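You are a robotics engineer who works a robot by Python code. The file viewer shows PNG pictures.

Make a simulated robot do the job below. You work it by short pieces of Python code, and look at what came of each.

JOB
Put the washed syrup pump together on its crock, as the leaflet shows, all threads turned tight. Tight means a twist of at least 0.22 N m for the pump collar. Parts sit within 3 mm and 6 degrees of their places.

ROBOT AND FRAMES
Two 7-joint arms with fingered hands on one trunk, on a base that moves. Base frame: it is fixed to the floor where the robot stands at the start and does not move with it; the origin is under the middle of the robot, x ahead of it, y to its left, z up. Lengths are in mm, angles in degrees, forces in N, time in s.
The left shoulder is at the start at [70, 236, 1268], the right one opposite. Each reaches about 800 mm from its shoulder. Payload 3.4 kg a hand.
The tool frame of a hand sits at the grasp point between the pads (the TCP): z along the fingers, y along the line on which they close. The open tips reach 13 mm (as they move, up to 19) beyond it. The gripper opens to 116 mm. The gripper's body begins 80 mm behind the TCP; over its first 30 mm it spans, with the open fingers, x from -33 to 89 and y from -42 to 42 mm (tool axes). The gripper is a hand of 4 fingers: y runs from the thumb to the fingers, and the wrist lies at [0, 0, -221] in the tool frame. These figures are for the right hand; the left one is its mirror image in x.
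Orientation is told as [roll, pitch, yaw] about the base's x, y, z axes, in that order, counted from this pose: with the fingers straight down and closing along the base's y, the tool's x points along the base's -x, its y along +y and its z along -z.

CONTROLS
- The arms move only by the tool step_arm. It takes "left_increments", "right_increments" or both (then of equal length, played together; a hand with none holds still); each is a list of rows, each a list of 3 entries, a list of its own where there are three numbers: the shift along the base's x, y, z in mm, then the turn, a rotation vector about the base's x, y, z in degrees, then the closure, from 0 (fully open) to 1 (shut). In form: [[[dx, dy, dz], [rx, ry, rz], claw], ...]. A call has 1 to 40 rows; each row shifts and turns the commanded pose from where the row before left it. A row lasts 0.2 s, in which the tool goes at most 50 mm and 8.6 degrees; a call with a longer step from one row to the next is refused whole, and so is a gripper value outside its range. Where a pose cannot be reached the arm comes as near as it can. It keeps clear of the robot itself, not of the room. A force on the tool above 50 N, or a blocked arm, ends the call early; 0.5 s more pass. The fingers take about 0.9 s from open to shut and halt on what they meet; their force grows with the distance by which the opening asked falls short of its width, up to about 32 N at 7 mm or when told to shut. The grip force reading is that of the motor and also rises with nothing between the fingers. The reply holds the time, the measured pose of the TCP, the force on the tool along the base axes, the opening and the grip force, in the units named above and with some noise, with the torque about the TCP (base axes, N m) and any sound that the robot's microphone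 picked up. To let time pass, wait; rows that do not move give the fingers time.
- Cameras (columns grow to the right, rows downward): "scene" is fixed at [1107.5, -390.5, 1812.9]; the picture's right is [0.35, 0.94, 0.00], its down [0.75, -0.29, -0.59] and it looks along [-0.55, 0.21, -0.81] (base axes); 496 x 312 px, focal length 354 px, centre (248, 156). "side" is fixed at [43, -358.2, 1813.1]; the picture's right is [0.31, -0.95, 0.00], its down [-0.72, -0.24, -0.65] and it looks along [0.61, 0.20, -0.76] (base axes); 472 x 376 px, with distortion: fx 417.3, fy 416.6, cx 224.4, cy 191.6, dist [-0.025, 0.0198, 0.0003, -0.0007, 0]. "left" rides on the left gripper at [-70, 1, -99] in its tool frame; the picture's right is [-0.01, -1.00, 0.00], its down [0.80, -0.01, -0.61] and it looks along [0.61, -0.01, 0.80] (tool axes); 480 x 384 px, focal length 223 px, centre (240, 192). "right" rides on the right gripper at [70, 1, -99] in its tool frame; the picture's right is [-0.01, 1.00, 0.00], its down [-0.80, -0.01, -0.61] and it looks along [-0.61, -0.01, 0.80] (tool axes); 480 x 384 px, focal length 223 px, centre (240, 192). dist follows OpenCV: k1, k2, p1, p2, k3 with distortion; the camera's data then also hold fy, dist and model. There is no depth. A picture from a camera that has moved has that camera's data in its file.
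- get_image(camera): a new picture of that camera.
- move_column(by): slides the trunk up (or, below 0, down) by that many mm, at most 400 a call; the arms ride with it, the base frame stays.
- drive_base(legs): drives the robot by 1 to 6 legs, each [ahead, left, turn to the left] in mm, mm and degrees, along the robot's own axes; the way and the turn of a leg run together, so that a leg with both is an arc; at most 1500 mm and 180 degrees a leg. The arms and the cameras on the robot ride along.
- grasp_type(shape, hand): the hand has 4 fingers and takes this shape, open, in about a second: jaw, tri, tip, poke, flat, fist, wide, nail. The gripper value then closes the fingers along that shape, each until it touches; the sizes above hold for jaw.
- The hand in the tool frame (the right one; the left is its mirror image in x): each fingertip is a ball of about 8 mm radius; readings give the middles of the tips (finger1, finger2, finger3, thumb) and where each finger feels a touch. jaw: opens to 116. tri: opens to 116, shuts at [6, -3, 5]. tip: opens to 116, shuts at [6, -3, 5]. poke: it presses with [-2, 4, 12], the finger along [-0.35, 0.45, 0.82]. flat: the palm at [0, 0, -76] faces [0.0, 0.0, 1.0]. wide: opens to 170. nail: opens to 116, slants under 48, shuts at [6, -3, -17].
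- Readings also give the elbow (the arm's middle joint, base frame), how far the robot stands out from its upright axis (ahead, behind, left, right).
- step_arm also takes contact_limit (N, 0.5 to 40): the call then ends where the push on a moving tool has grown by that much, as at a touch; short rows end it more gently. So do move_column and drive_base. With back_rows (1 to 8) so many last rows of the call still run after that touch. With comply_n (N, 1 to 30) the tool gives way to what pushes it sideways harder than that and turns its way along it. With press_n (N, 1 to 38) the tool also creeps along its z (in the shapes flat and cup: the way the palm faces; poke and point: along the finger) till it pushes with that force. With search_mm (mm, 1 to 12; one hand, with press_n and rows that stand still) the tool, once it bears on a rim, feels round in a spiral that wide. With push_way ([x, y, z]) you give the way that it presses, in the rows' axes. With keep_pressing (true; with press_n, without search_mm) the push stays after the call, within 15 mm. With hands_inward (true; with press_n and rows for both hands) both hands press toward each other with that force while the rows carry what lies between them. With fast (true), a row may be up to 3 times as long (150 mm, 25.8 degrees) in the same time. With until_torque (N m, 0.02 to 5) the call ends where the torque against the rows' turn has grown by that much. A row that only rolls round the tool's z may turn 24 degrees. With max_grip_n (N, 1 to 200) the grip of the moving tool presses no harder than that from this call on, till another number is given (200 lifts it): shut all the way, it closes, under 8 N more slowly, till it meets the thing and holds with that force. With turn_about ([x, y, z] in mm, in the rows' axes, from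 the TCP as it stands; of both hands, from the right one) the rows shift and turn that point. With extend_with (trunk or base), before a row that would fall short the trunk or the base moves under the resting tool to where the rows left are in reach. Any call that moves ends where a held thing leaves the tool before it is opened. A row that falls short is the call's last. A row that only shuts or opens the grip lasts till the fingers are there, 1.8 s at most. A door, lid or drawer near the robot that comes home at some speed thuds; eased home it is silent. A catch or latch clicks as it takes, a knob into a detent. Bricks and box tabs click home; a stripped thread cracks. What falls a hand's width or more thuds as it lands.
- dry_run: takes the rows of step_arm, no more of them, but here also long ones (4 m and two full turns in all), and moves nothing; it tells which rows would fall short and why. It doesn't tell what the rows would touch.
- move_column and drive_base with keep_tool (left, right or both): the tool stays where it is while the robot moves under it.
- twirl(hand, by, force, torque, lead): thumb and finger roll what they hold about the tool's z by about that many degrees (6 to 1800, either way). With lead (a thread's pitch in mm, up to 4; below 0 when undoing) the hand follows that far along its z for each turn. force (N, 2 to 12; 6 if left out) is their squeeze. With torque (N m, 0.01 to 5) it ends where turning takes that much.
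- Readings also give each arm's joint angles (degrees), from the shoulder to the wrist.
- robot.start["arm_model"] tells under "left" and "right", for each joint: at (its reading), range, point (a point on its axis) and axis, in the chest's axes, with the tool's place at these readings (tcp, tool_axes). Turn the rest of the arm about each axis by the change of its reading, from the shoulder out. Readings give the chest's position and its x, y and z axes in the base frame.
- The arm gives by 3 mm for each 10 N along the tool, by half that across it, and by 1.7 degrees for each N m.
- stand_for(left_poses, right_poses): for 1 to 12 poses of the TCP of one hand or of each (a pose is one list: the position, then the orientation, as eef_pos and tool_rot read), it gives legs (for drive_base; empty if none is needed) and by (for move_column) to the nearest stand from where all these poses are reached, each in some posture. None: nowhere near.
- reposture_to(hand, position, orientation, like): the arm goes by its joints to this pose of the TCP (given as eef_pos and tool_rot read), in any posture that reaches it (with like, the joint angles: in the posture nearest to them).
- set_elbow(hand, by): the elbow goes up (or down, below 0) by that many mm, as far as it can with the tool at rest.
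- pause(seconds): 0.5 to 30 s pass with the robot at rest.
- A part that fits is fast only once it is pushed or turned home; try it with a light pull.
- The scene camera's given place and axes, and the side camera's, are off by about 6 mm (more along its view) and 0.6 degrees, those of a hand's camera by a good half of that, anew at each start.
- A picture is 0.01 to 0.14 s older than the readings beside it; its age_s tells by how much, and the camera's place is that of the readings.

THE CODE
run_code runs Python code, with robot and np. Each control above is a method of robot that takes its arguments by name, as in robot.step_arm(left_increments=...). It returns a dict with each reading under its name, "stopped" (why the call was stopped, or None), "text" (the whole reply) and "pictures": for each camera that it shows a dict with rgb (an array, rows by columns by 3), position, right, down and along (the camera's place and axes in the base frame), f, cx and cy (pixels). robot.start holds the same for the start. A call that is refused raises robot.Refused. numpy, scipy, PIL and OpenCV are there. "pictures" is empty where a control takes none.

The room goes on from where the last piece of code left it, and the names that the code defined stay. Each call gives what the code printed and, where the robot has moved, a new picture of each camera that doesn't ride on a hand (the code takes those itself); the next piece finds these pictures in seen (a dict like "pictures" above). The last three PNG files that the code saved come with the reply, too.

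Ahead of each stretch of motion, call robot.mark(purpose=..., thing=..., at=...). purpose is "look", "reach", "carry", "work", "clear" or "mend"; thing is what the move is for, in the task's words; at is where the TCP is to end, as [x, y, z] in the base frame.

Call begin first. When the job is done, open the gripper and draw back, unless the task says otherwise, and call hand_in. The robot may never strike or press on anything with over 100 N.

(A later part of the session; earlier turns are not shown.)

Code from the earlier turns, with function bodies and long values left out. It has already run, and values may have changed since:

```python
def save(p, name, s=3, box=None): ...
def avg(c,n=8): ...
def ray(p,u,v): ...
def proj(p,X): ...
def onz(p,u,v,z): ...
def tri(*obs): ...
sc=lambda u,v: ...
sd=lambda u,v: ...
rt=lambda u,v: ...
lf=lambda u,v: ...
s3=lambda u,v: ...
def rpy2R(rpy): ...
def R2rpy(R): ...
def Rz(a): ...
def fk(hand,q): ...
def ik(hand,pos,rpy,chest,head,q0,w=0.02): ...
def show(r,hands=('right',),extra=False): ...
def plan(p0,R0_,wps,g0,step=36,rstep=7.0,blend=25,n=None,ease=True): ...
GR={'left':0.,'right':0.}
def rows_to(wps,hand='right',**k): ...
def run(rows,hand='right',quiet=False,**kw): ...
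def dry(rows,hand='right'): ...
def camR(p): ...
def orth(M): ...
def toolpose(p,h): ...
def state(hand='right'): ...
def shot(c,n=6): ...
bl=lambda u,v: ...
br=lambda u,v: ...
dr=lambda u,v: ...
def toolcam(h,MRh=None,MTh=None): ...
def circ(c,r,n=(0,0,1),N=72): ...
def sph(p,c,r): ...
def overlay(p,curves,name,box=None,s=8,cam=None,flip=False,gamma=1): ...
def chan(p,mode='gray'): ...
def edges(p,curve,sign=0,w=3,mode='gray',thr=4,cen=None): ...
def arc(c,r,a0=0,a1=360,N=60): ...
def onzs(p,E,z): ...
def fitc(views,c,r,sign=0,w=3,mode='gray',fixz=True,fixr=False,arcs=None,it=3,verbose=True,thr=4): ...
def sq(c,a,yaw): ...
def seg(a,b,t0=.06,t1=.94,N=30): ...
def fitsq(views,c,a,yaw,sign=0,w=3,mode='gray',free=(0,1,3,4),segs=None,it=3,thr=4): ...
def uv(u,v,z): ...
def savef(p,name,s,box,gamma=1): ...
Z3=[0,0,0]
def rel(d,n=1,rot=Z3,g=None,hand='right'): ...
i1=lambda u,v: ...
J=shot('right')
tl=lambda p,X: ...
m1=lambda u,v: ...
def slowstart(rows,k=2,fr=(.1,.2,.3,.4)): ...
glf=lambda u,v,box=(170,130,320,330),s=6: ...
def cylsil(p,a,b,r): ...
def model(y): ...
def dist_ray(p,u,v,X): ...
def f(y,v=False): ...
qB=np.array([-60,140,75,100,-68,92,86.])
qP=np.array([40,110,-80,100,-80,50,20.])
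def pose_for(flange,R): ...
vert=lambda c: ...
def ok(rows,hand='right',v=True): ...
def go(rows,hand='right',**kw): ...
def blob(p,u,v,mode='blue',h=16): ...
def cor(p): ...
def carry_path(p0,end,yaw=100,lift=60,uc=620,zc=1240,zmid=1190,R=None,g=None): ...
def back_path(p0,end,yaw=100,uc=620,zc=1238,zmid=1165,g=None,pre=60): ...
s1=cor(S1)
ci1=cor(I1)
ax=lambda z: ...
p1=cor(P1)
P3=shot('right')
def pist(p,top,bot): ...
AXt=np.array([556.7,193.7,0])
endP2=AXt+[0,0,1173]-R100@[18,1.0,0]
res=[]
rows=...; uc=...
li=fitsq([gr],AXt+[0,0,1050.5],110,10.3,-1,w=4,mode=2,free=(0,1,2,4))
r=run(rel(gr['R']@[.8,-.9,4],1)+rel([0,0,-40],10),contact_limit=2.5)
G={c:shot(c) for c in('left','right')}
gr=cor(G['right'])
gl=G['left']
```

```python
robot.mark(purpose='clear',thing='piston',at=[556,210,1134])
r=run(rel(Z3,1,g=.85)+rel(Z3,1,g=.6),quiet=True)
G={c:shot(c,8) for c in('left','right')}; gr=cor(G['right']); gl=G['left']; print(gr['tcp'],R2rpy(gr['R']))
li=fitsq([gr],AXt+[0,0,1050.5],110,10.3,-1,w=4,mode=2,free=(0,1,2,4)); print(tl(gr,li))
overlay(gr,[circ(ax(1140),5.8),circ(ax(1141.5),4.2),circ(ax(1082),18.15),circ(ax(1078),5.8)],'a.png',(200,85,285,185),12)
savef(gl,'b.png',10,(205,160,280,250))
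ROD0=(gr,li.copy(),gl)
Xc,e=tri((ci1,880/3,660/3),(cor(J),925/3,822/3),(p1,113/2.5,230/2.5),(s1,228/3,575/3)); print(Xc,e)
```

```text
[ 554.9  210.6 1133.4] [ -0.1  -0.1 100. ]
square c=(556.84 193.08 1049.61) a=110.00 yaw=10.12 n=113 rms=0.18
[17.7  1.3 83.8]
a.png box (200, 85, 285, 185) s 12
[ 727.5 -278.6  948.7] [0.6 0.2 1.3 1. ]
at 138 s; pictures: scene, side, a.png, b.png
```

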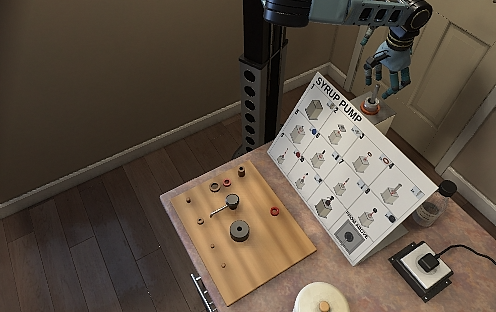

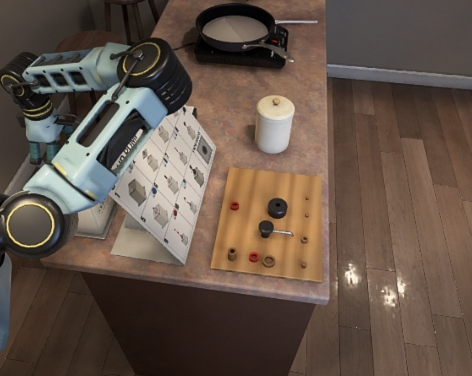

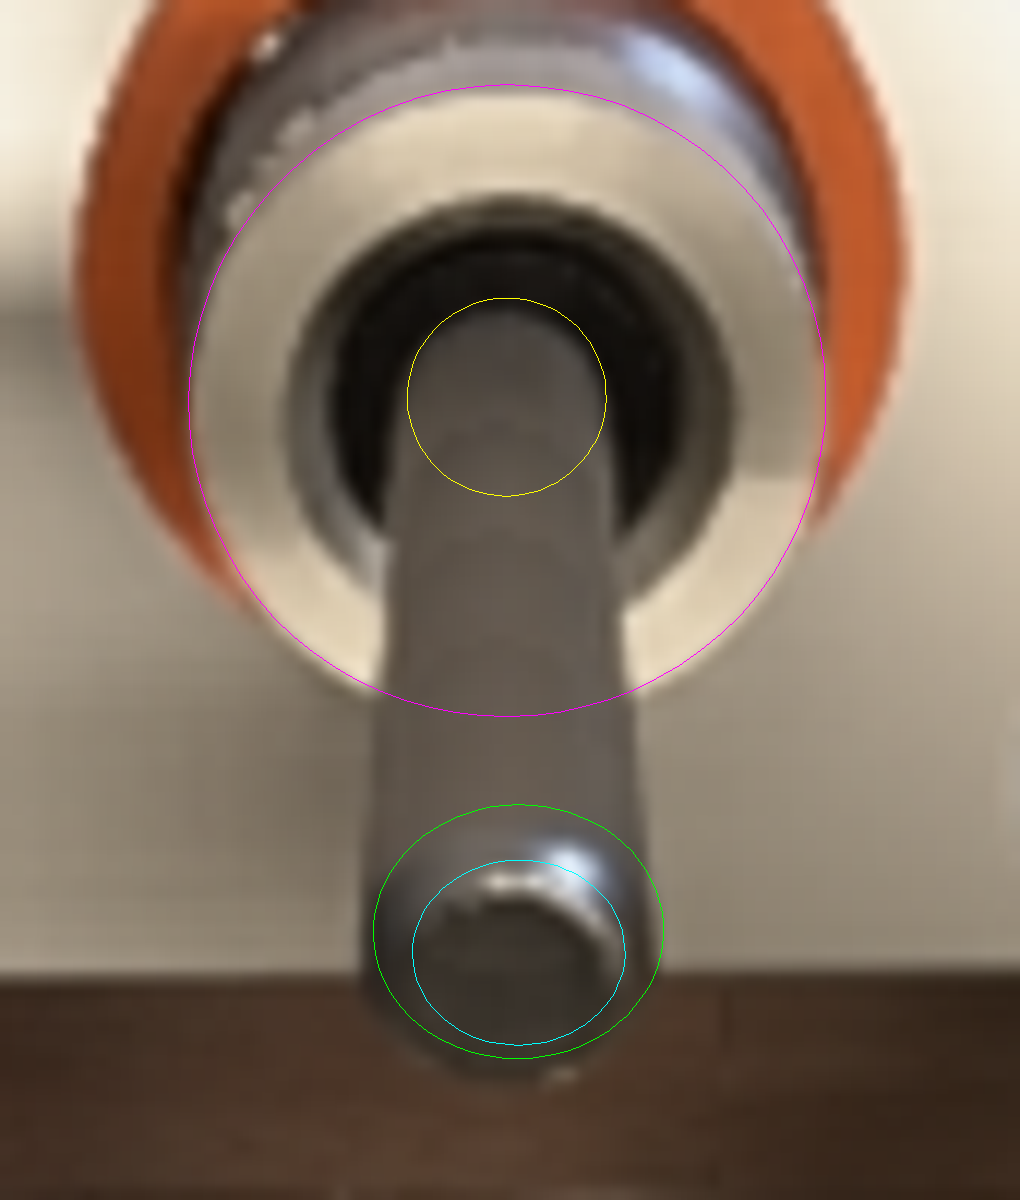

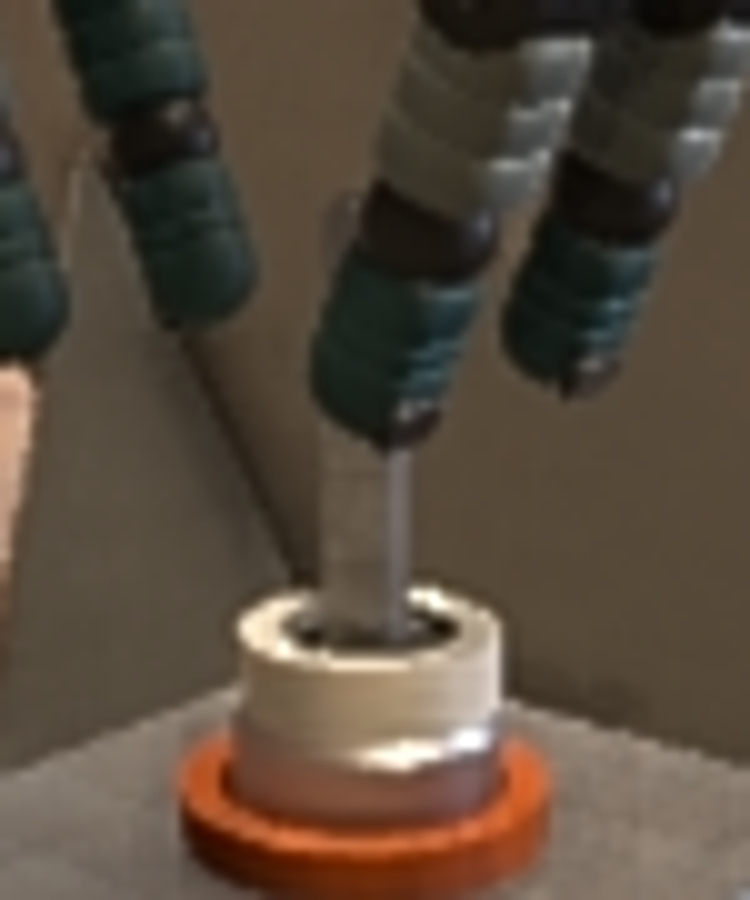

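```python
r=robot.grasp_type(shape='jaw',hand='right'); GR['right']=0.
col=np.array([727.5,-278.6,948.7])
robot.mark(purpose='reach',thing='pump collar',at=[727.5,-278.6,943])
p0=gr['tcp']
for yw in (190,170):
    w=[([p0[0],p0[1],1200],[0,0,106]),(uv(615,20,1236),[0,0,125]),(uv(650,-85,1236),[0,0,145]),(uv(665,-270,1140),[0,0,yw-8],.3),(col+[0,0,100],[0,0,yw],.38),(col+[0,0,45],)]
    rows=rows_to(w,step=38,blend=35)
    if ok(rows+rel([0,0,-50],2)): break
print(yw)
r=go(rows)
C1=shot('right'); c1=cor(C1); print(C1['tcp'],R2rpy(C1['R']))
overlay(c1,[circ(col,6.4),circ(col,24),circ(col-[0,0,2],26),circ([*col[:2],922],26)],'a.png',gamma=.6); save(C1,'b.png',2.5)
L1=shot('left',8); savef(L1,'c.png',10,(205,160,280,250))
```

```text
190
t 143.9 stopped: None
  right pos [729.0, -280.2, 995.1] rot [0.0, 0.1, -169.9] F [0.4, -0.3, 0.1] M [-0.01, 0.0, 0.0] gap 72.3 grip 0.1
    q [-33.3, 75.8, 31.6, 57.1, -98.7, 81.4, -105.5] elbow [427.7, -221.9, 1270.4] tips [[19.5, 44.4, 4.5], [-18.7, 44.0, 5.5], [-18.8, -43.9, 5.2], [18.2, -44.3, 5.2]]
  > right joints allow a turn about the tool's z of: [280.0, -60.0]
[ 729.7 -278.9  994.4] [  -0.    -0.1 -170. ]
a.png box (189, 88, 289, 193) s 11
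at 144 s; pictures: scene, side, a.png, b.png, c.png
```

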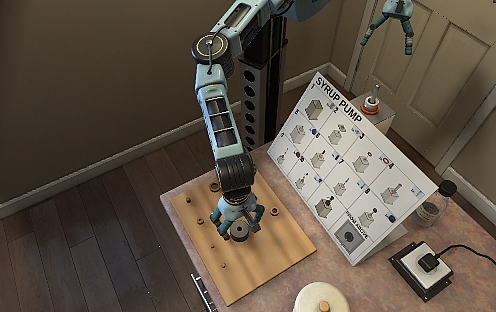

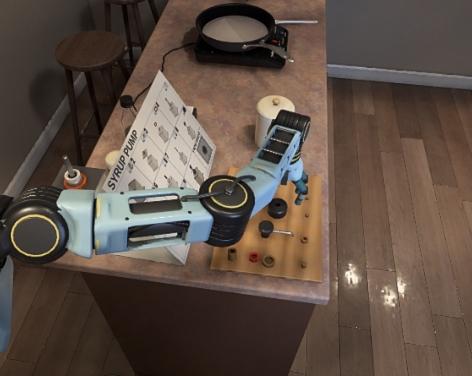

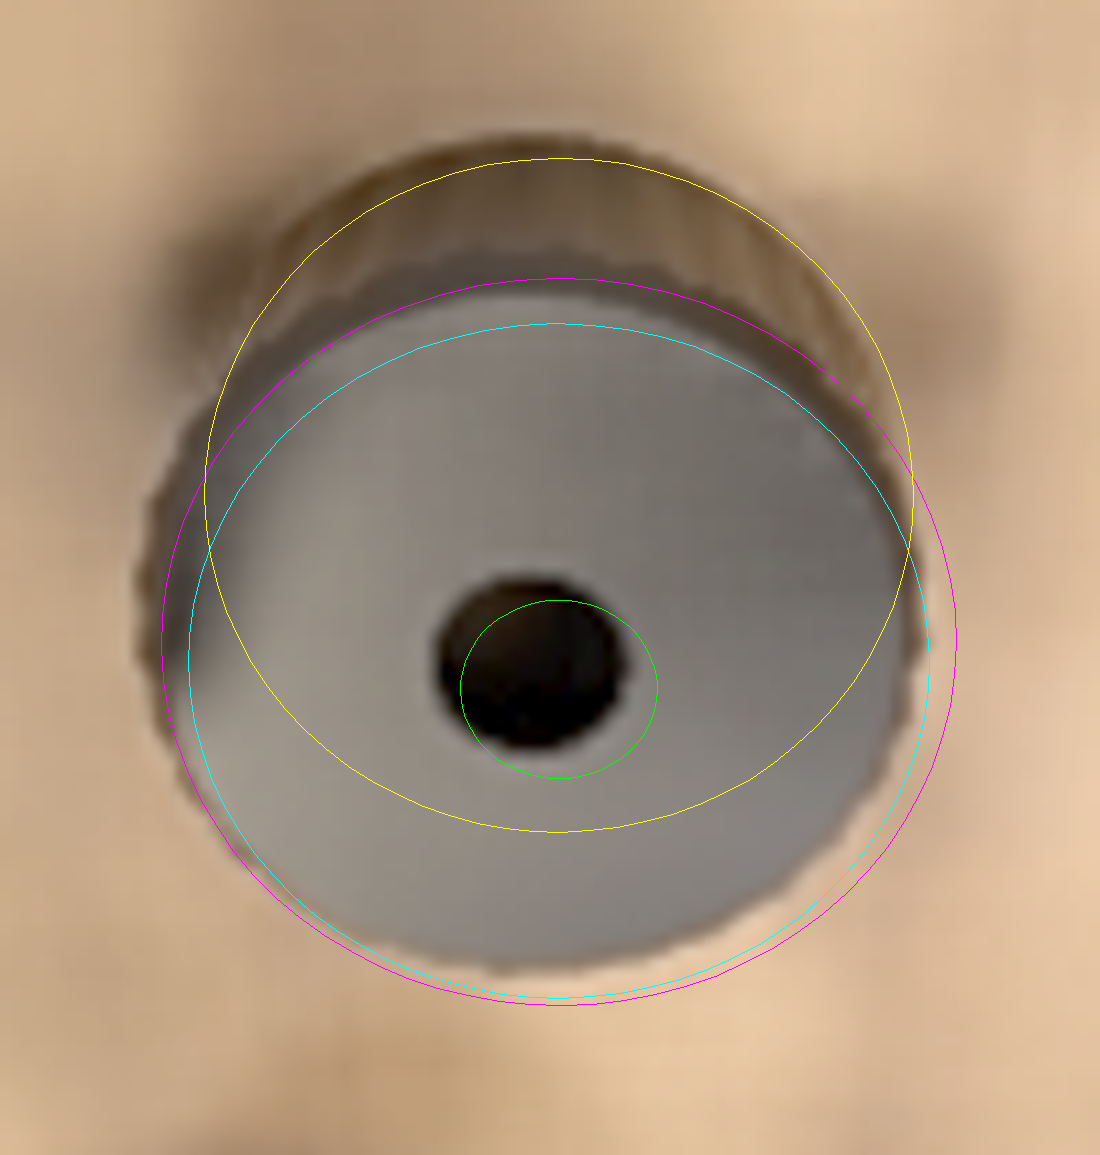

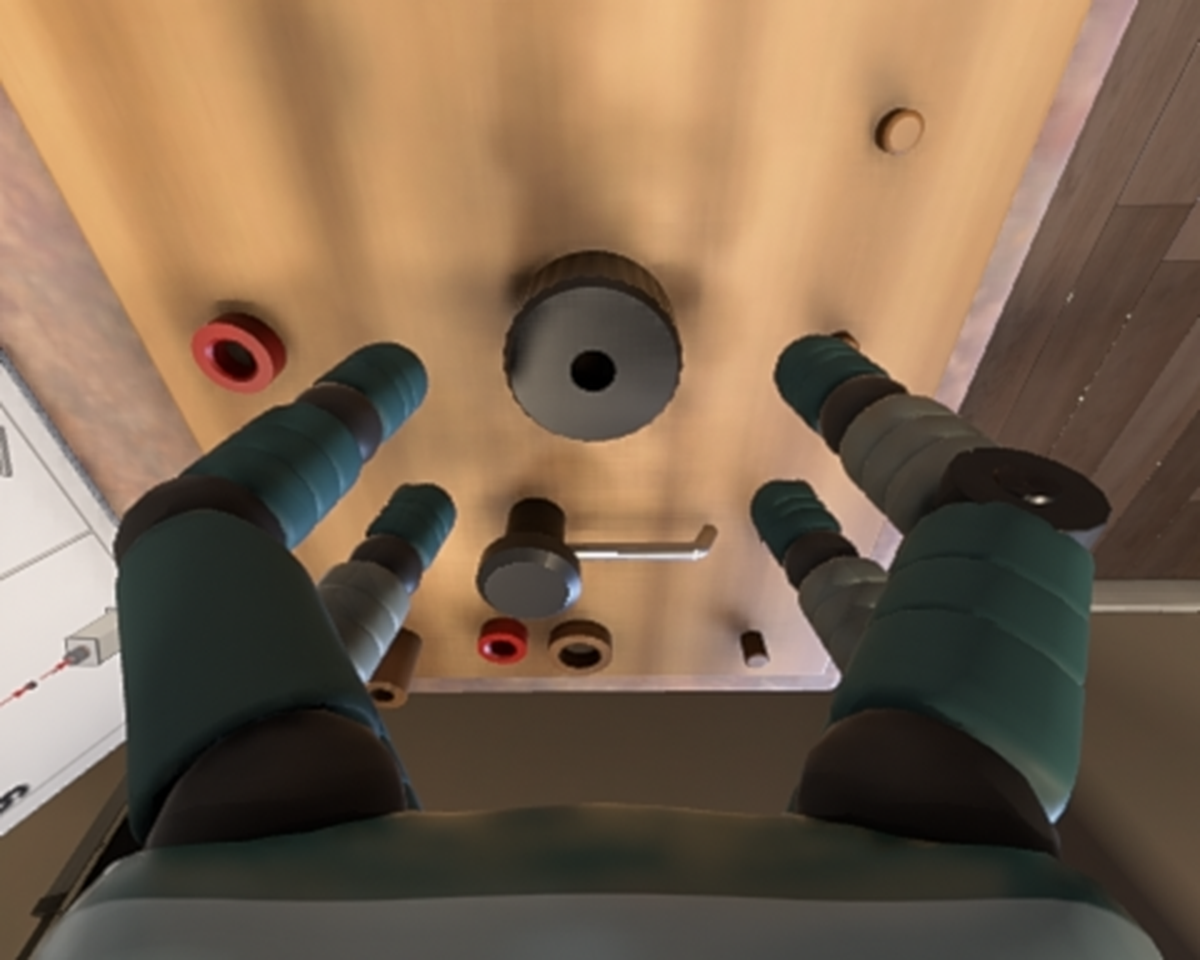

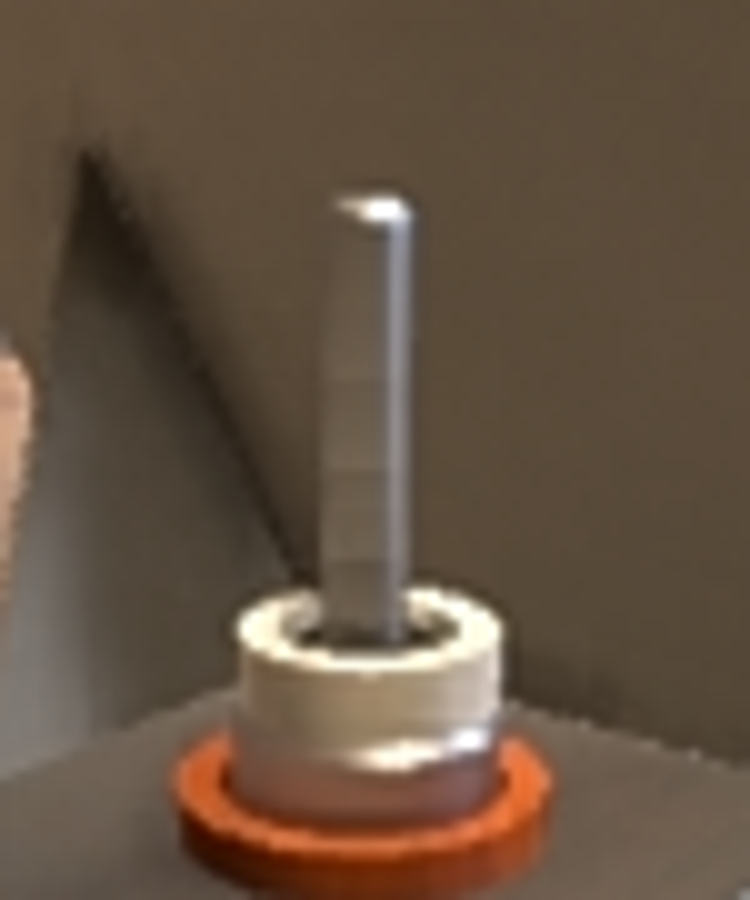

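```python
xh=fitc([c1],onz(c1,189+532/11,88+662/11,948.7),6.3,+1,w=3); print(tl(c1,xh))
R190=rpy2R([0,0,190])
r=go(rows_to([([xh[0],xh[1],942],[0,0,190],.5)],step=22))
C2=shot('right'); c2=cor(C2)
xh2=fitc([c2],xh[:3],6.3,+1,w=5); d=tl(c2,xh2); print(d)
r=run(rel(c2['R']@[d[0],d[1],0],1)+rel(Z3,1,g=1.),max_grip_n=16)
C3=shot('right'); c3=cor(C3)
xh3=fitc([c3],c3['tcp']+c3['R']@[0,0,-6.7],6.3,+1,w=5); print(tl(c3,xh3))
save(C3,'a.png',7,(160,100,320,250))
```

```text
circle c=(728.96 -276.46 948.70) r=6.39  n=[72] rms=0.05px
[-0.3 -2.5 45.7]
t 145.9 stopped: None
  right pos [727.2, -277.1, 943.6] rot [0.0, 0.1, -169.9] F [-1.2, 0.0, 0.3] M [-0.01, -0.01, -0.02] gap 57.7 grip 0.0
    q [-19.9, 75.7, 9.5, 51.7, -94.0, 73.0, -107.0] elbow [439.8, -212.6, 1255.1] tips [[19.5, 36.4, 5.2], [-18.8, 36.9, 5.3], [-19.1, -36.6, 4.9], [18.7, -37.1, 4.1]]
  > right joints allow a turn about the tool's z of: [280.0, -60.0]
circle c=(728.61 -276.63 948.70) r=6.48  n=[72] rms=0.08px
[ 0.1  1.  -5.9]
t 147.6 stopped: None
  right pos [726.8, -276.7, 943.0] rot [0.0, 0.1, -169.9] F [-0.2, 0.9, -0.6] M [0.0, -0.01, 0.02] gap 34.5 grip 16.1
    q [-19.2, 75.7, 8.9, 51.2, -94.1, 73.0, -107.3] elbow [442.4, -207.2, 1257.3] tips [[18.3, 24.9, 3.9], [-19.5, 24.8, 3.2], [-19.2, -23.7, 4.5], [19.0, -23.7, 3.8]]
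  > right_touch: [[16.0, 20.5, 5.1], [-15.4, 20.9, 3.8], [-15.5, -20.5, 3.4], [15.9, -19.5, 3.8]]
  > right joints allow a turn about the tool's z of: [280.0, -60.0]
circle c=(727.40 -277.36 948.11) r=6.53  n=[72] rms=0.03px
[-0.1  0.2 -6.7]
at 148 s; pictures: scene, side, a.png
```

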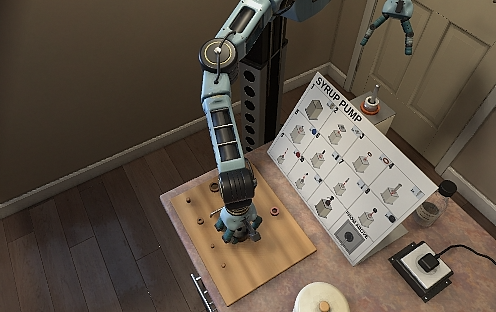

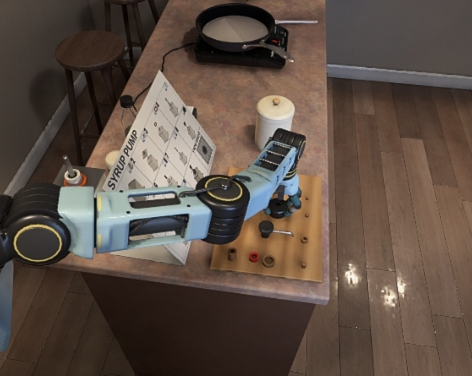

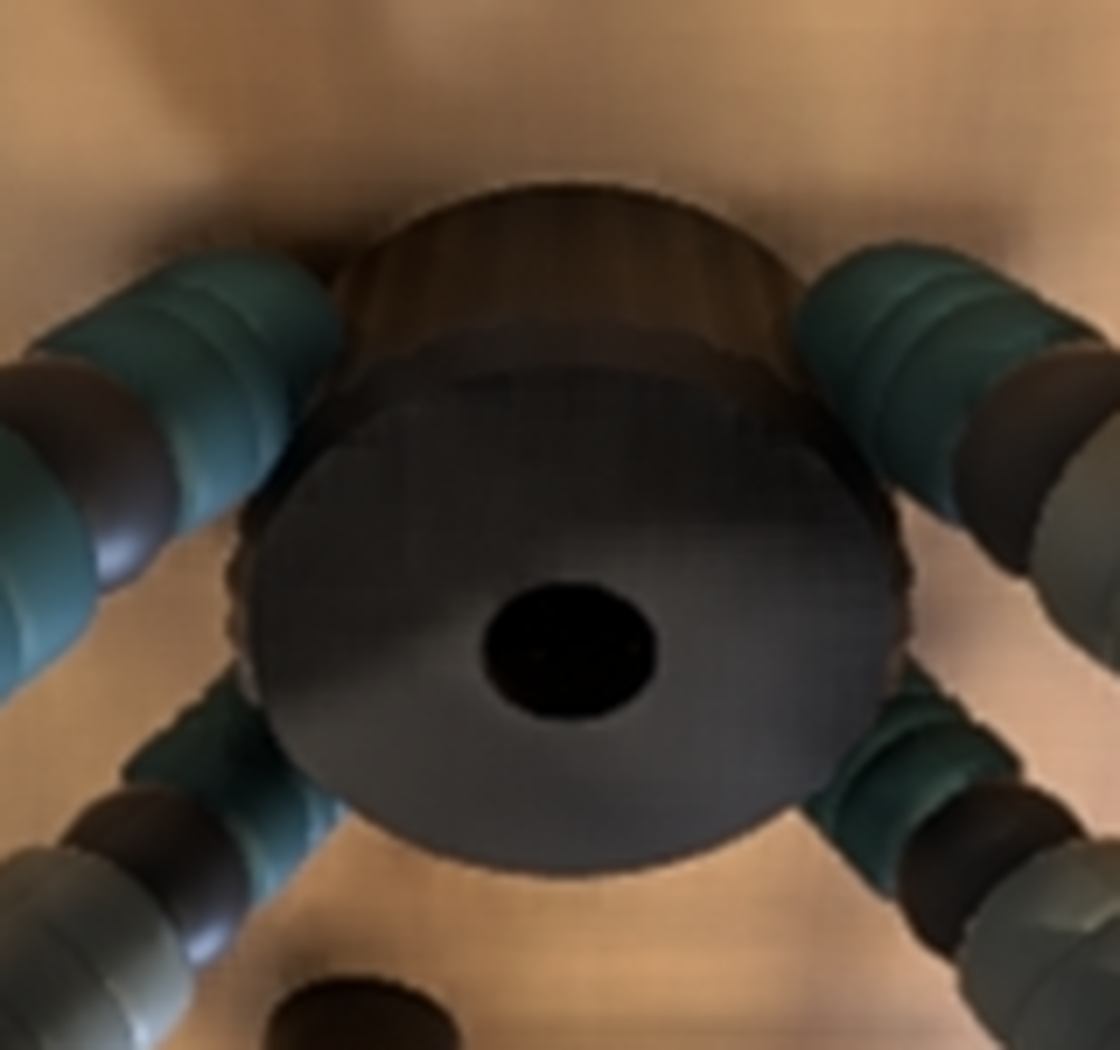

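```python
robot.mark(purpose='carry',thing='pump collar',at=[556.7,193.7,1085])
endC=AXt+[0,0,1168]
for uc in (650,685):
    w=[(C3['tcp']+[0,0,50],),(uv(uc+10,-250,1150),[0,0,230]),(uv(uc,-90,1240),[0,0,275]),(uv((uc+583)/2,25,1240),[0,0,308]),(endC+[0,0,45],[0,0,330]),(endC,[0,0,335])]
    rows=rows_to(w,step=32,blend=35,rstep=7.5)
    g=ok(rows)
    if g: break
print(uc,len(rows))
ok(rows+rel([0,0,-85],2)+rel([0,0,-6],4,rot=[0,0,-325]))
r=go(rows)
G={c:shot(c,8) for c in('left','right')}; gr=cor(G['right']); gl=G['left']; print(gr['tcp'],R2rpy(gr['R']))
li=fitsq([gr],AXt+[0,0,1050.5],110,10.3,-1,w=4,mode=2,free=(0,1,2,4)); print(tl(gr,li), 'rod top',tl(gr,ax(1142)))
xh3=fitc([gr],gr['tcp']+gr['R']@[0,0,-6.7],6.5,+1,w=5); print(tl(gr,xh3))
overlay(gr,[sq(li[:3],110,li[4]),circ(ax(1058.5),27),circ(ax(1082),18.15),circ(xh3[:3],6.5),circ(xh3[:3]-[0,0,26.7],26)],'a.png')
savef(gl,'b.png',8,(190,160,295,300))
```

```text
650 25
t 154.1 stopped: None
  right pos [557.1, 194.0, 1168.3] rot [-0.1, 0.1, -25.0] F [-0.4, -0.4, -0.3] M [0.01, 0.02, -0.01] gap 34.6 grip 16.0
    q [-50.6, 119.7, 58.4, 120.5, -72.1, 84.0, -156.5] elbow [522.3, -107.7, 1412.7] tips [[18.7, 24.5, 3.7], [-19.1, 24.7, 4.0], [-19.2, -23.7, 4.5], [19.0, -22.5, 4.8]]
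  > right_touch: [[15.7, 20.0, 3.5], [-16.6, 19.5, 3.8], [-15.6, -20.1, 4.4], [16.2, -18.8, 4.3]]
  > right joints allow a turn about the tool's z of: [340.0, -10.0]
[ 558.5  195.  1168.8] [ -0.2   0.2 -25.1]
square c=(557.15 194.07 1049.22) a=110.00 yaw=10.16 n=83 rms=0.15
[  0.3  -1.  119.6] rod top [ 0.7 -1.3 28.1]
circle c=(559.39 194.74 1175.51) r=5.89  n=[33] rms=0.28px
[-0.9  0.1 -6.7]
a.png box (143, 0, 329, 218) s 5
at 154 s; pictures: scene, side, a.png, b.png
```

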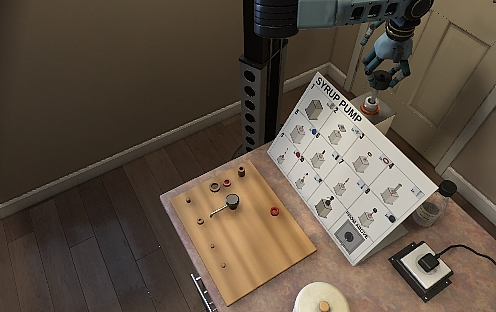

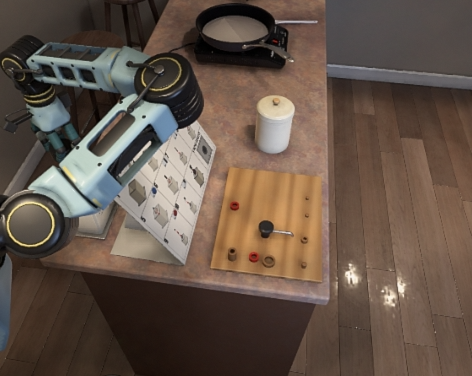

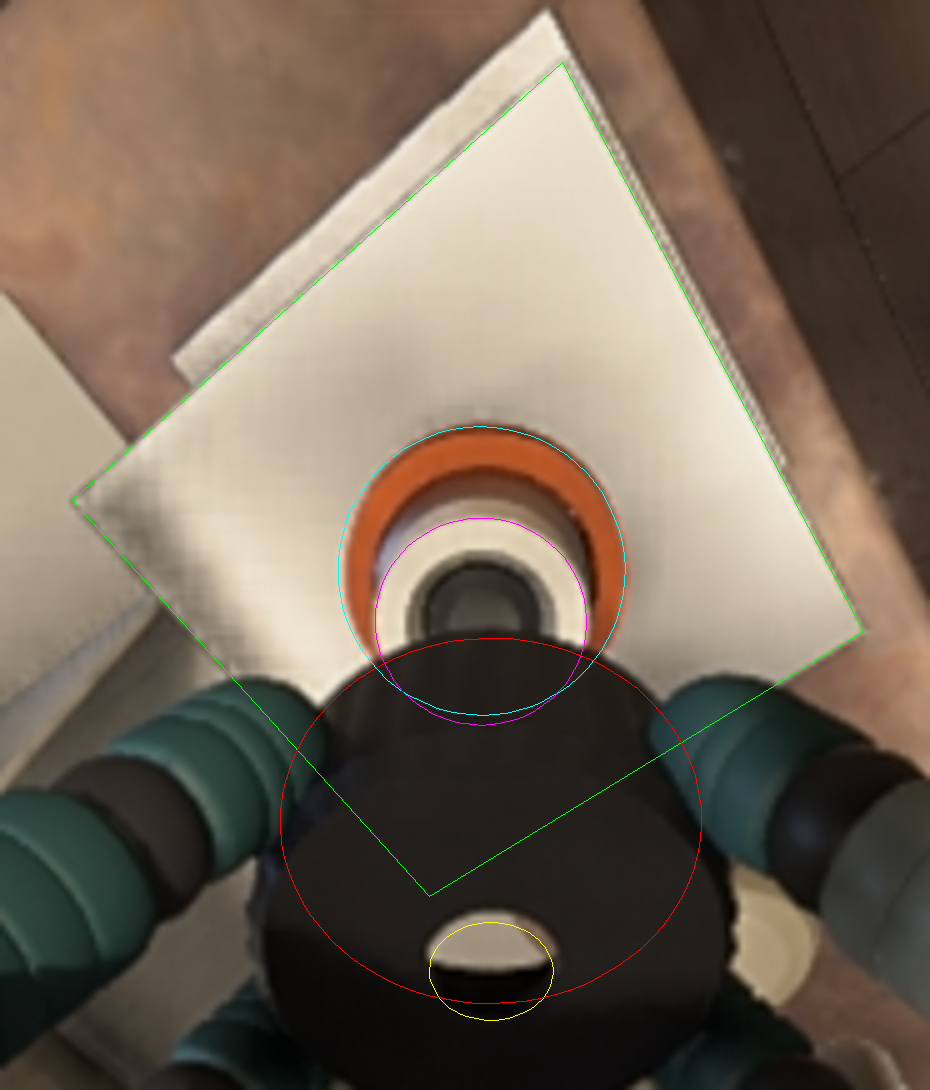

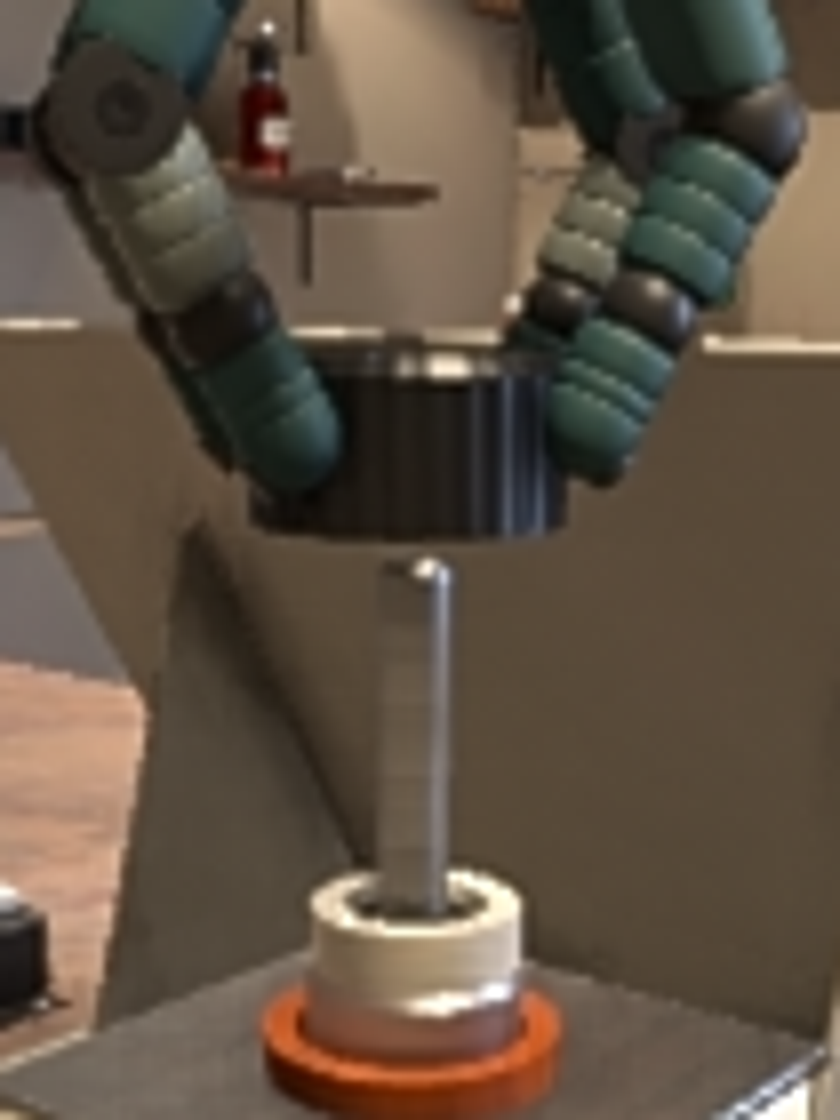

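```python
r=run(rel(gr['R']@[.7,-1.2,18],2),quiet=True)
r=run(rel([0,0,-72],16),contact_limit=3)
G={c:shot(c,6) for c in('left','right')}; gr=cor(G['right']); gl=G['left']; print(gr['tcp'],R2rpy(gr['R']))
li=fitsq([gr],AXt+[0,0,1050.5],110,10.3,-1,w=4,mode=2,free=(0,1,2,4)); print(tl(gr,li))
save(gr,'a.png',4,(110,40,370,300)); savef(gl,'b.png',8,(185,135,300,275))
```

```text
t 158.9 stopped: stopped in row 16 (right hand): the force on the tool changed by as much as was asked; the commanded pose now lies on the row's line, as far along as the tool got
  right pos [554.8, 193.5, 1087.9] rot [0.2, 0.2, -25.0] F [-0.7, 0.7, -0.6] M [-0.02, -0.04, -0.06] gap 35.0 grip 15.8
    q [-50.8, 123.9, 42.8, 122.7, -78.8, 67.9, -154.8] elbow [529.2, -95.5, 1418.1] tips [[18.7, 24.5, 3.7], [-19.4, 24.8, 4.2], [-19.2, -23.7, 4.5], [19.0, -22.5, 4.8]]
  > right_touch: [[16.5, 20.0, 3.4], [-17.0, 20.8, 3.4], [-15.9, -19.7, 4.1], [15.7, -19.4, 3.7]]
  > right joints allow a turn about the tool's z of: [330.0, -10.0]
  > stopped in row 16 (right hand): the force on the tool changed by as much as was asked; the commanded pose now lies on the row's line, as far along as the tool got
[ 555.4  192.5 1086.7] [  0.2   0.2 -25. ]
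square c=(555.90 192.60 1048.80) a=110.00 yaw=10.27 n=78 rms=0.12
[-0.6  0.2 37.9]
at 159 s; pictures: scene, side, a.png, b.png
```

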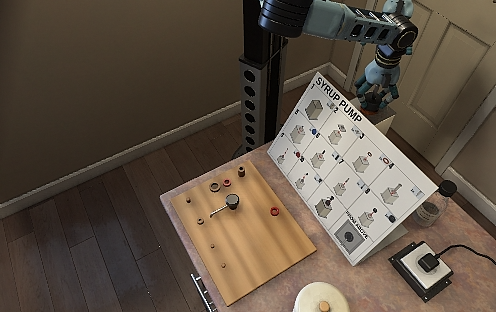

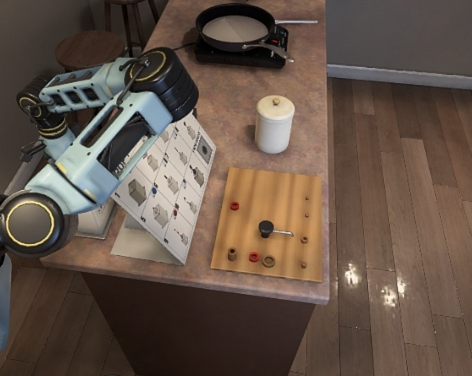

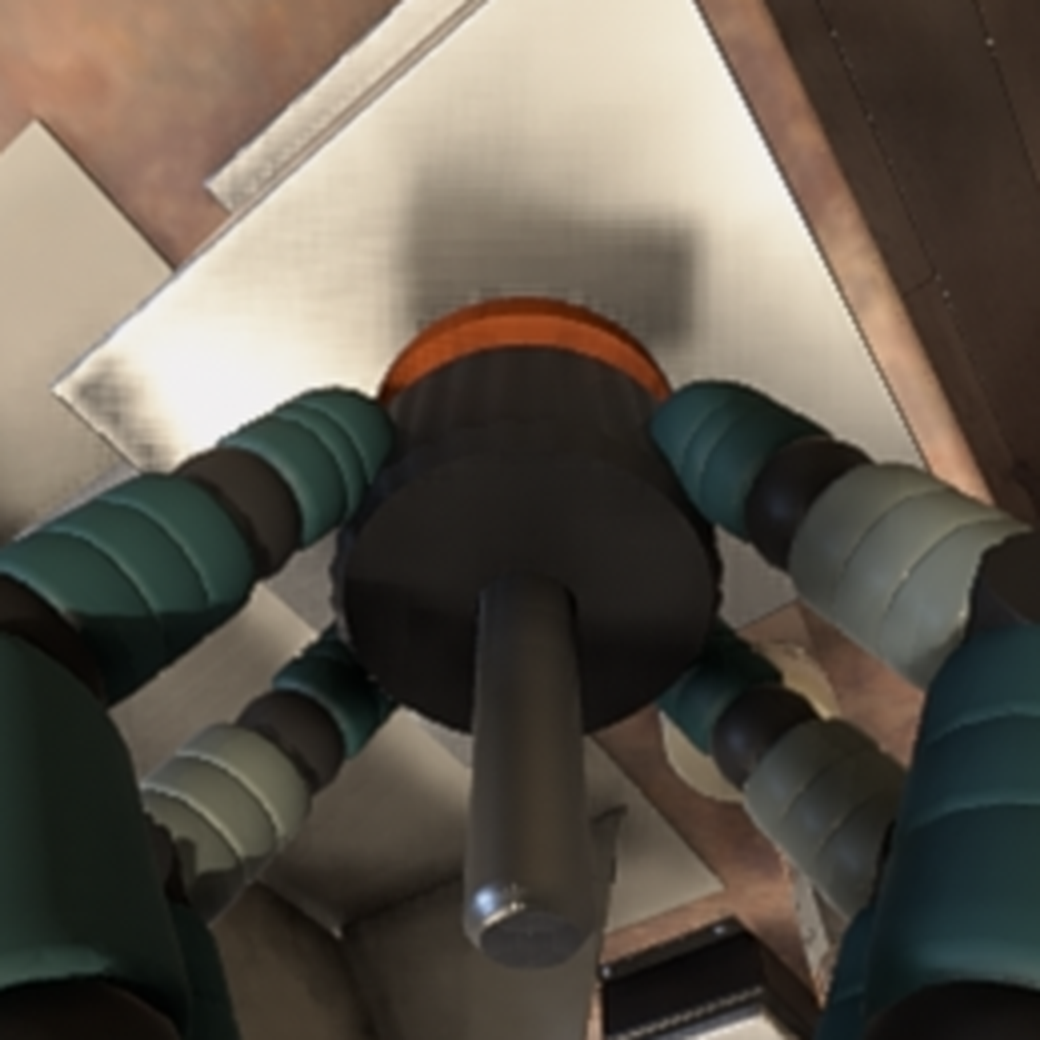

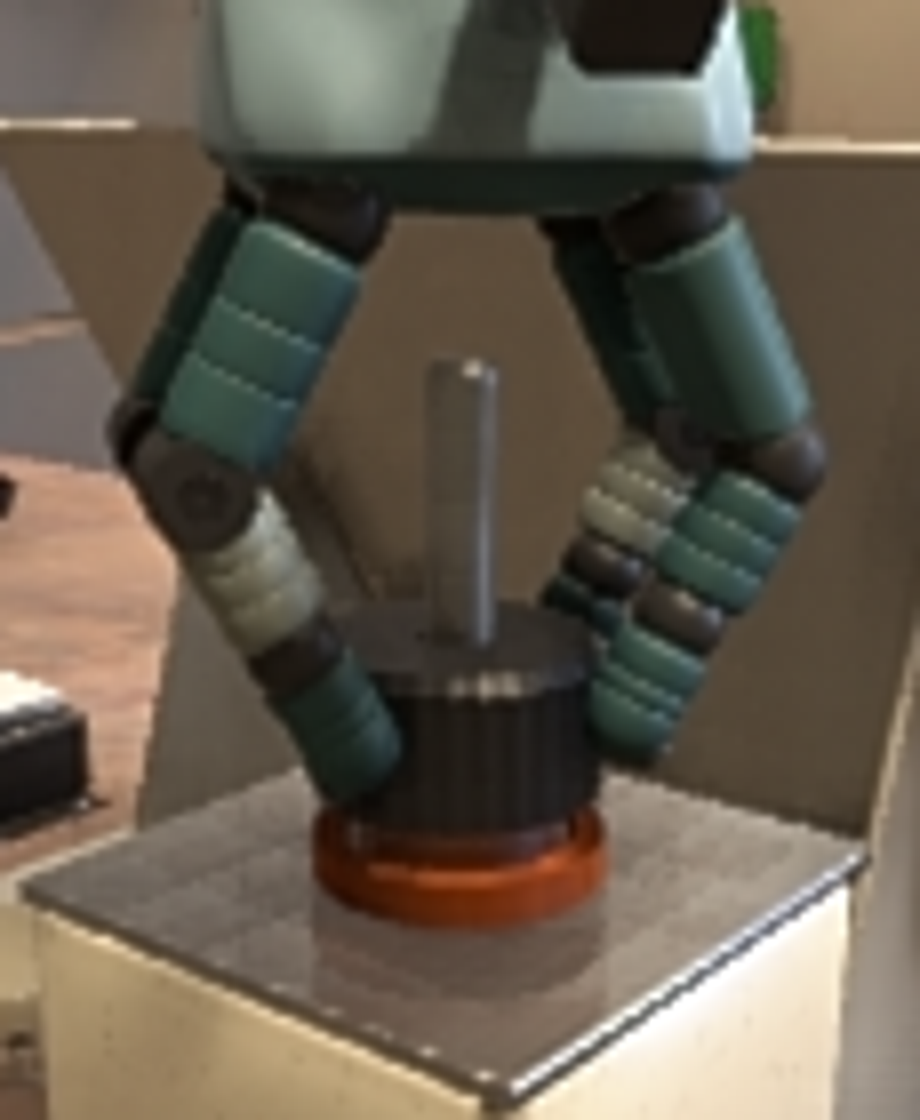

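```python
def turn(total,step,g=None):
    n=int(np.ceil(abs(total)/step)); return rel(Z3,n,rot=[0,0,total],g=g)
def lidstate(save_=True):
    global G,gr,gl,li
    G={c:shot(c,6) for c in('left','right')}; gr=cor(G['right']); gl=G['left']; print(gr['tcp'],R2rpy(gr['R']))
    li=fitsq([gr],AXt+[0,0,1049.8],110,10.3,-1,w=4,mode=2,free=(0,1,2,4)); print('lid in tool',tl(gr,li))
    if save_: save(gr,'a.png',4,(110,40,370,330)); savef(gl,'b.png',8,(185,135,300,275))
robot.mark(purpose='work',thing='pump collar',at=[555.5,193,1083])
r=run(turn(-320,16),press_n=4,until_torque=0.15,max_grip_n=12)
lidstate()
```

```text
t 163.5 stopped: None
  right pos [555.4, 194.7, 1085.6] rot [0.0, 0.0, 14.8] F [0.4, -0.2, 4.4] M [-0.01, -0.03, 0.04] gap 35.2 grip 11.6
    q [-32.7, 147.8, 17.1, 122.5, -56.2, 45.0, 154.4] elbow [486.4, -21.8, 1512.7] tips [[18.7, 24.5, 3.7], [-19.4, 24.8, 4.2], [-19.2, -23.7, 4.5], [18.8, -24.0, 3.7]]
  > right_touch: [[16.1, 19.9, 3.4], [-16.5, 21.2, 3.6], [-16.1, -20.0, 3.5], [15.1, -19.7, 4.3]]
  > right joints allow a turn about the tool's z of: [10.0, -330.0]
[ 555.6  194.1 1086.6] [ 0.  -0.1 14.8]
square c=(555.84 194.79 1051.43) a=110.00 yaw=10.29 n=70 rms=0.13
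lid in tool [-0.3  0.5 35.2]
at 164 s; pictures: scene, side, a.png, b.png
```

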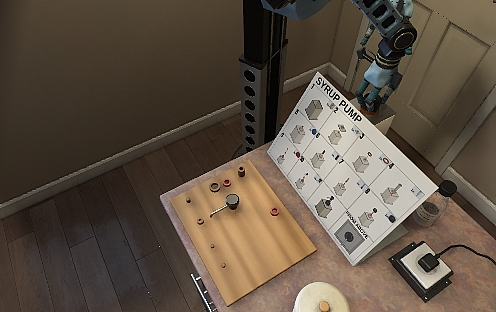

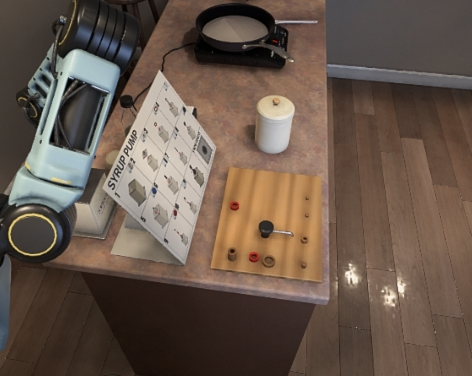

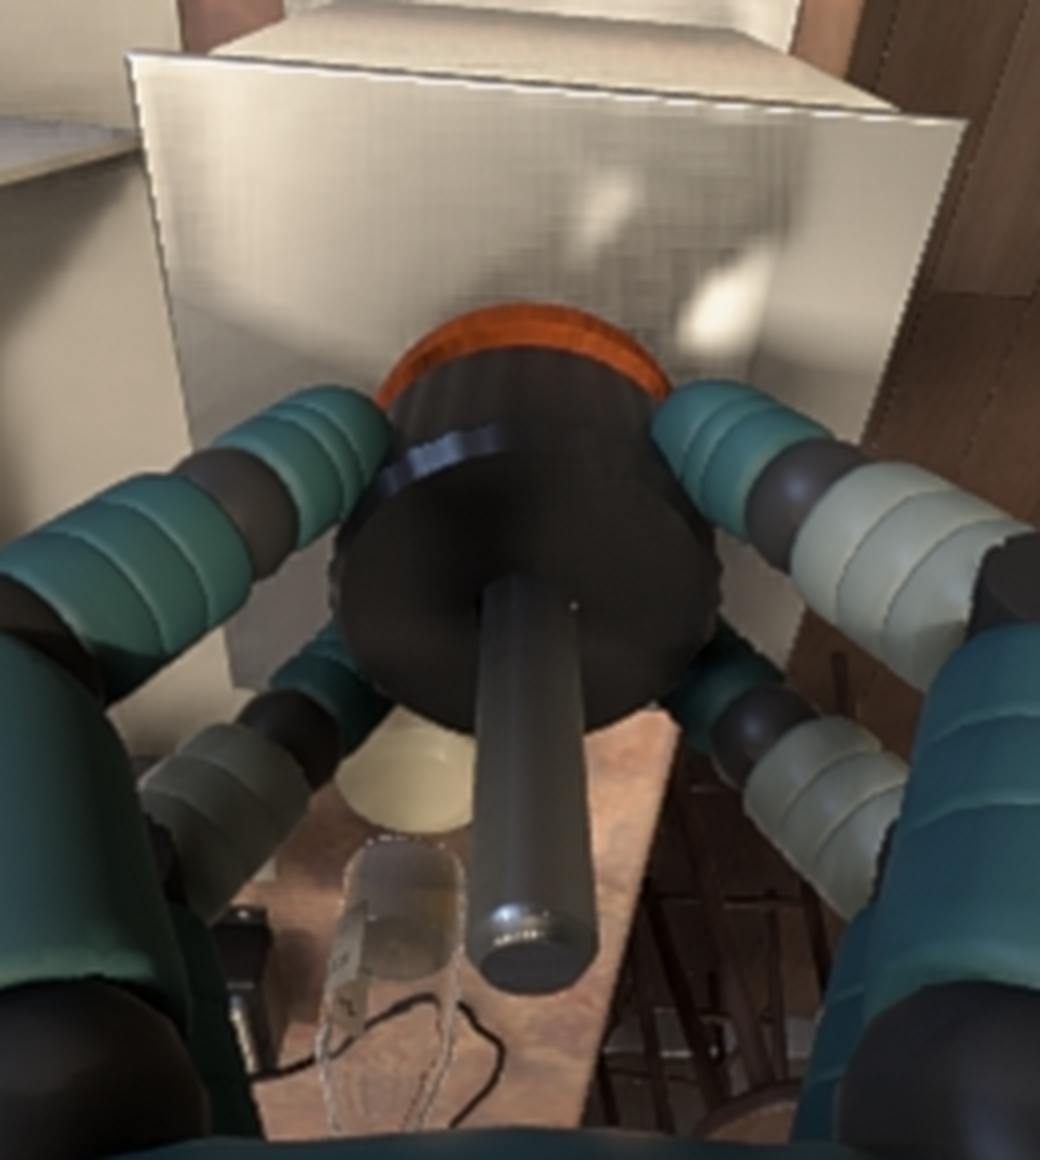

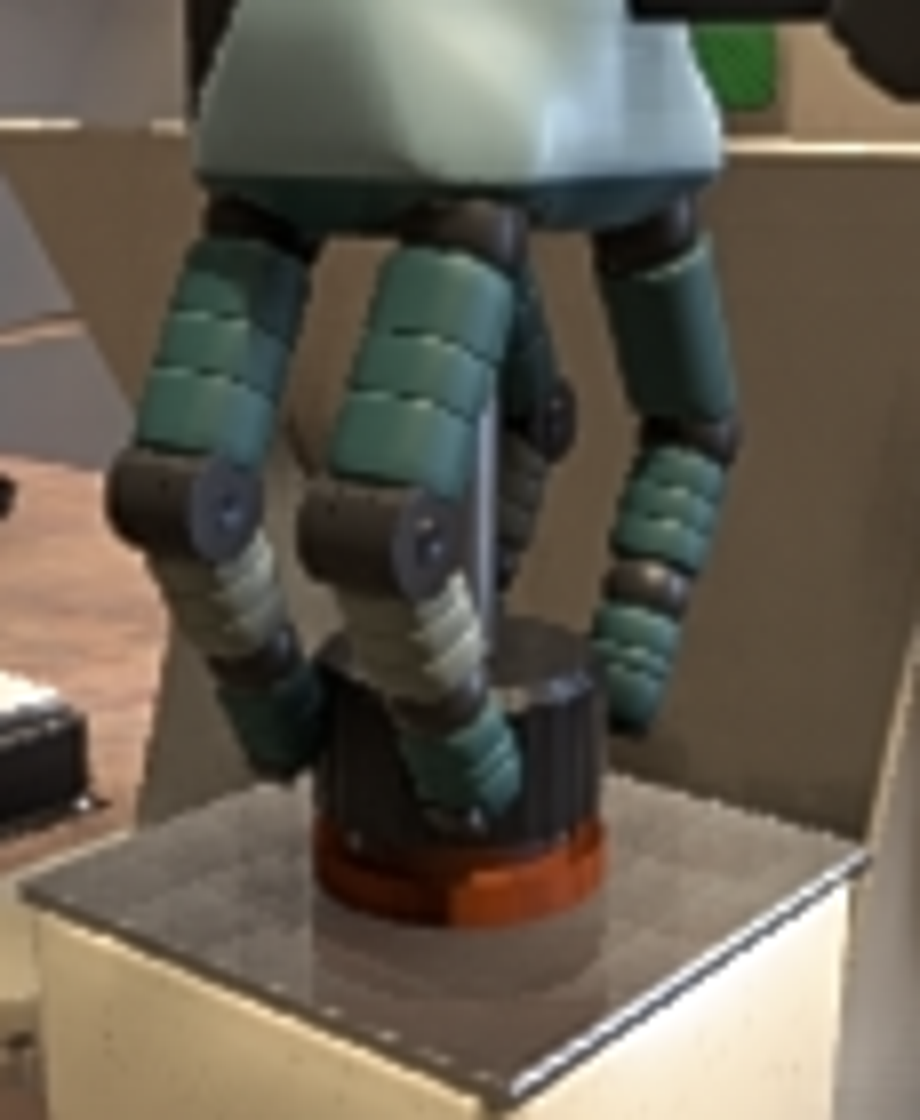

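```python
def rewind(a=315):
    rows=rel([0,0,.8],1,g=.52)+turn(a,23,g=.52)
    return go(rows,quiet=True)
def regrip(f):
    lidstate(False); d=tl(gr,ax(1080))
    rows=(rel(gr['R']@[d[0],d[1],0],1) if np.hypot(d[0],d[1])>.7 else [])+rel(Z3,1,g=1.)
    return run(rows,max_grip_n=f)
r=rewind(); show(r,extra=True)
r=regrip(12)
r=go(turn(-315,12),press_n=4,until_torque=0.12)
lidstate()
```

```text
t 168.0 stopped: None
  right pos [555.3, 194.3, 1085.2] rot [0.0, 0.3, -29.9] F [-0.1, 0.6, 1.0] M [0.03, 0.0, 0.0] gap 55.7 grip 0.0
    q [-50.8, 124.6, 41.7, 122.5, -78.7, 67.0, -150.0] elbow [527.0, -90.7, 1419.8] tips [[18.5, 36.0, 5.2], [-17.9, 36.3, 4.0], [-18.6, -35.9, 5.5], [18.7, -35.6, 5.3]]
  > right joints allow a turn about the tool's z of: [330.0, -20.0]
[ 556.   193.6 1084.5] [  0.    0.3 -30. ]
square c=(556.44 194.00 1049.62) a=110.00 yaw=10.16 n=82 rms=0.12
lid in tool [-0.4  0.6 34.9]
t 169.4 stopped: None
  right pos [555.8, 193.2, 1084.2] rot [-0.1, 0.2, -30.1] F [-0.8, -0.6, -0.4] M [0.03, -0.06, 0.03] gap 34.3 grip 7.9
    q [-50.8, 124.6, 41.7, 122.5, -78.8, 66.9, -149.8] elbow [527.0, -90.7, 1419.8] tips [[18.9, 25.4, 4.6], [-19.0, 25.0, 4.1], [-19.3, -24.1, 3.7], [19.9, -23.5, 4.2]]
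  > right_touch: [[16.1, 20.6, 4.5], [-15.1, 20.8, 3.9], [-15.2, -19.4, 4.4], [16.2, -19.7, 3.8]]
  > right joints allow a turn about the tool's z of: [330.0, -20.0]
t 175.4 stopped: None
  right pos [556.3, 193.6, 1080.5] rot [0.3, 0.3, 15.1] F [1.2, 0.8, 2.4] M [-0.02, -0.04, 0.04] gap 34.0 grip 11.6
    q [-33.7, 147.4, 17.2, 122.3, -56.8, 44.6, 154.1] elbow [488.7, -25.0, 1509.1] tips [[19.1, 25.6, 4.3], [-19.0, 25.0, 4.1], [-19.3, -24.1, 3.7], [19.9, -23.5, 4.2]]
  > right_touch: [[15.3, 21.6, 4.0], [-15.6, 21.1, 3.2], [-16.1, -20.2, 4.6], [16.1, -19.7, 4.6]]
  > right joints allow a turn about the tool's z of: [10.0, -330.0]
[ 558.2  191.5 1082.7] [ 0.2  0.3 15.1]
square c=(558.21 192.22 1050.99) a=110.00 yaw=10.23 n=70 rms=0.12
lid in tool [-0.3  0.5 31.7]
at 175 s; pictures: scene, side, a.png, b.png
```

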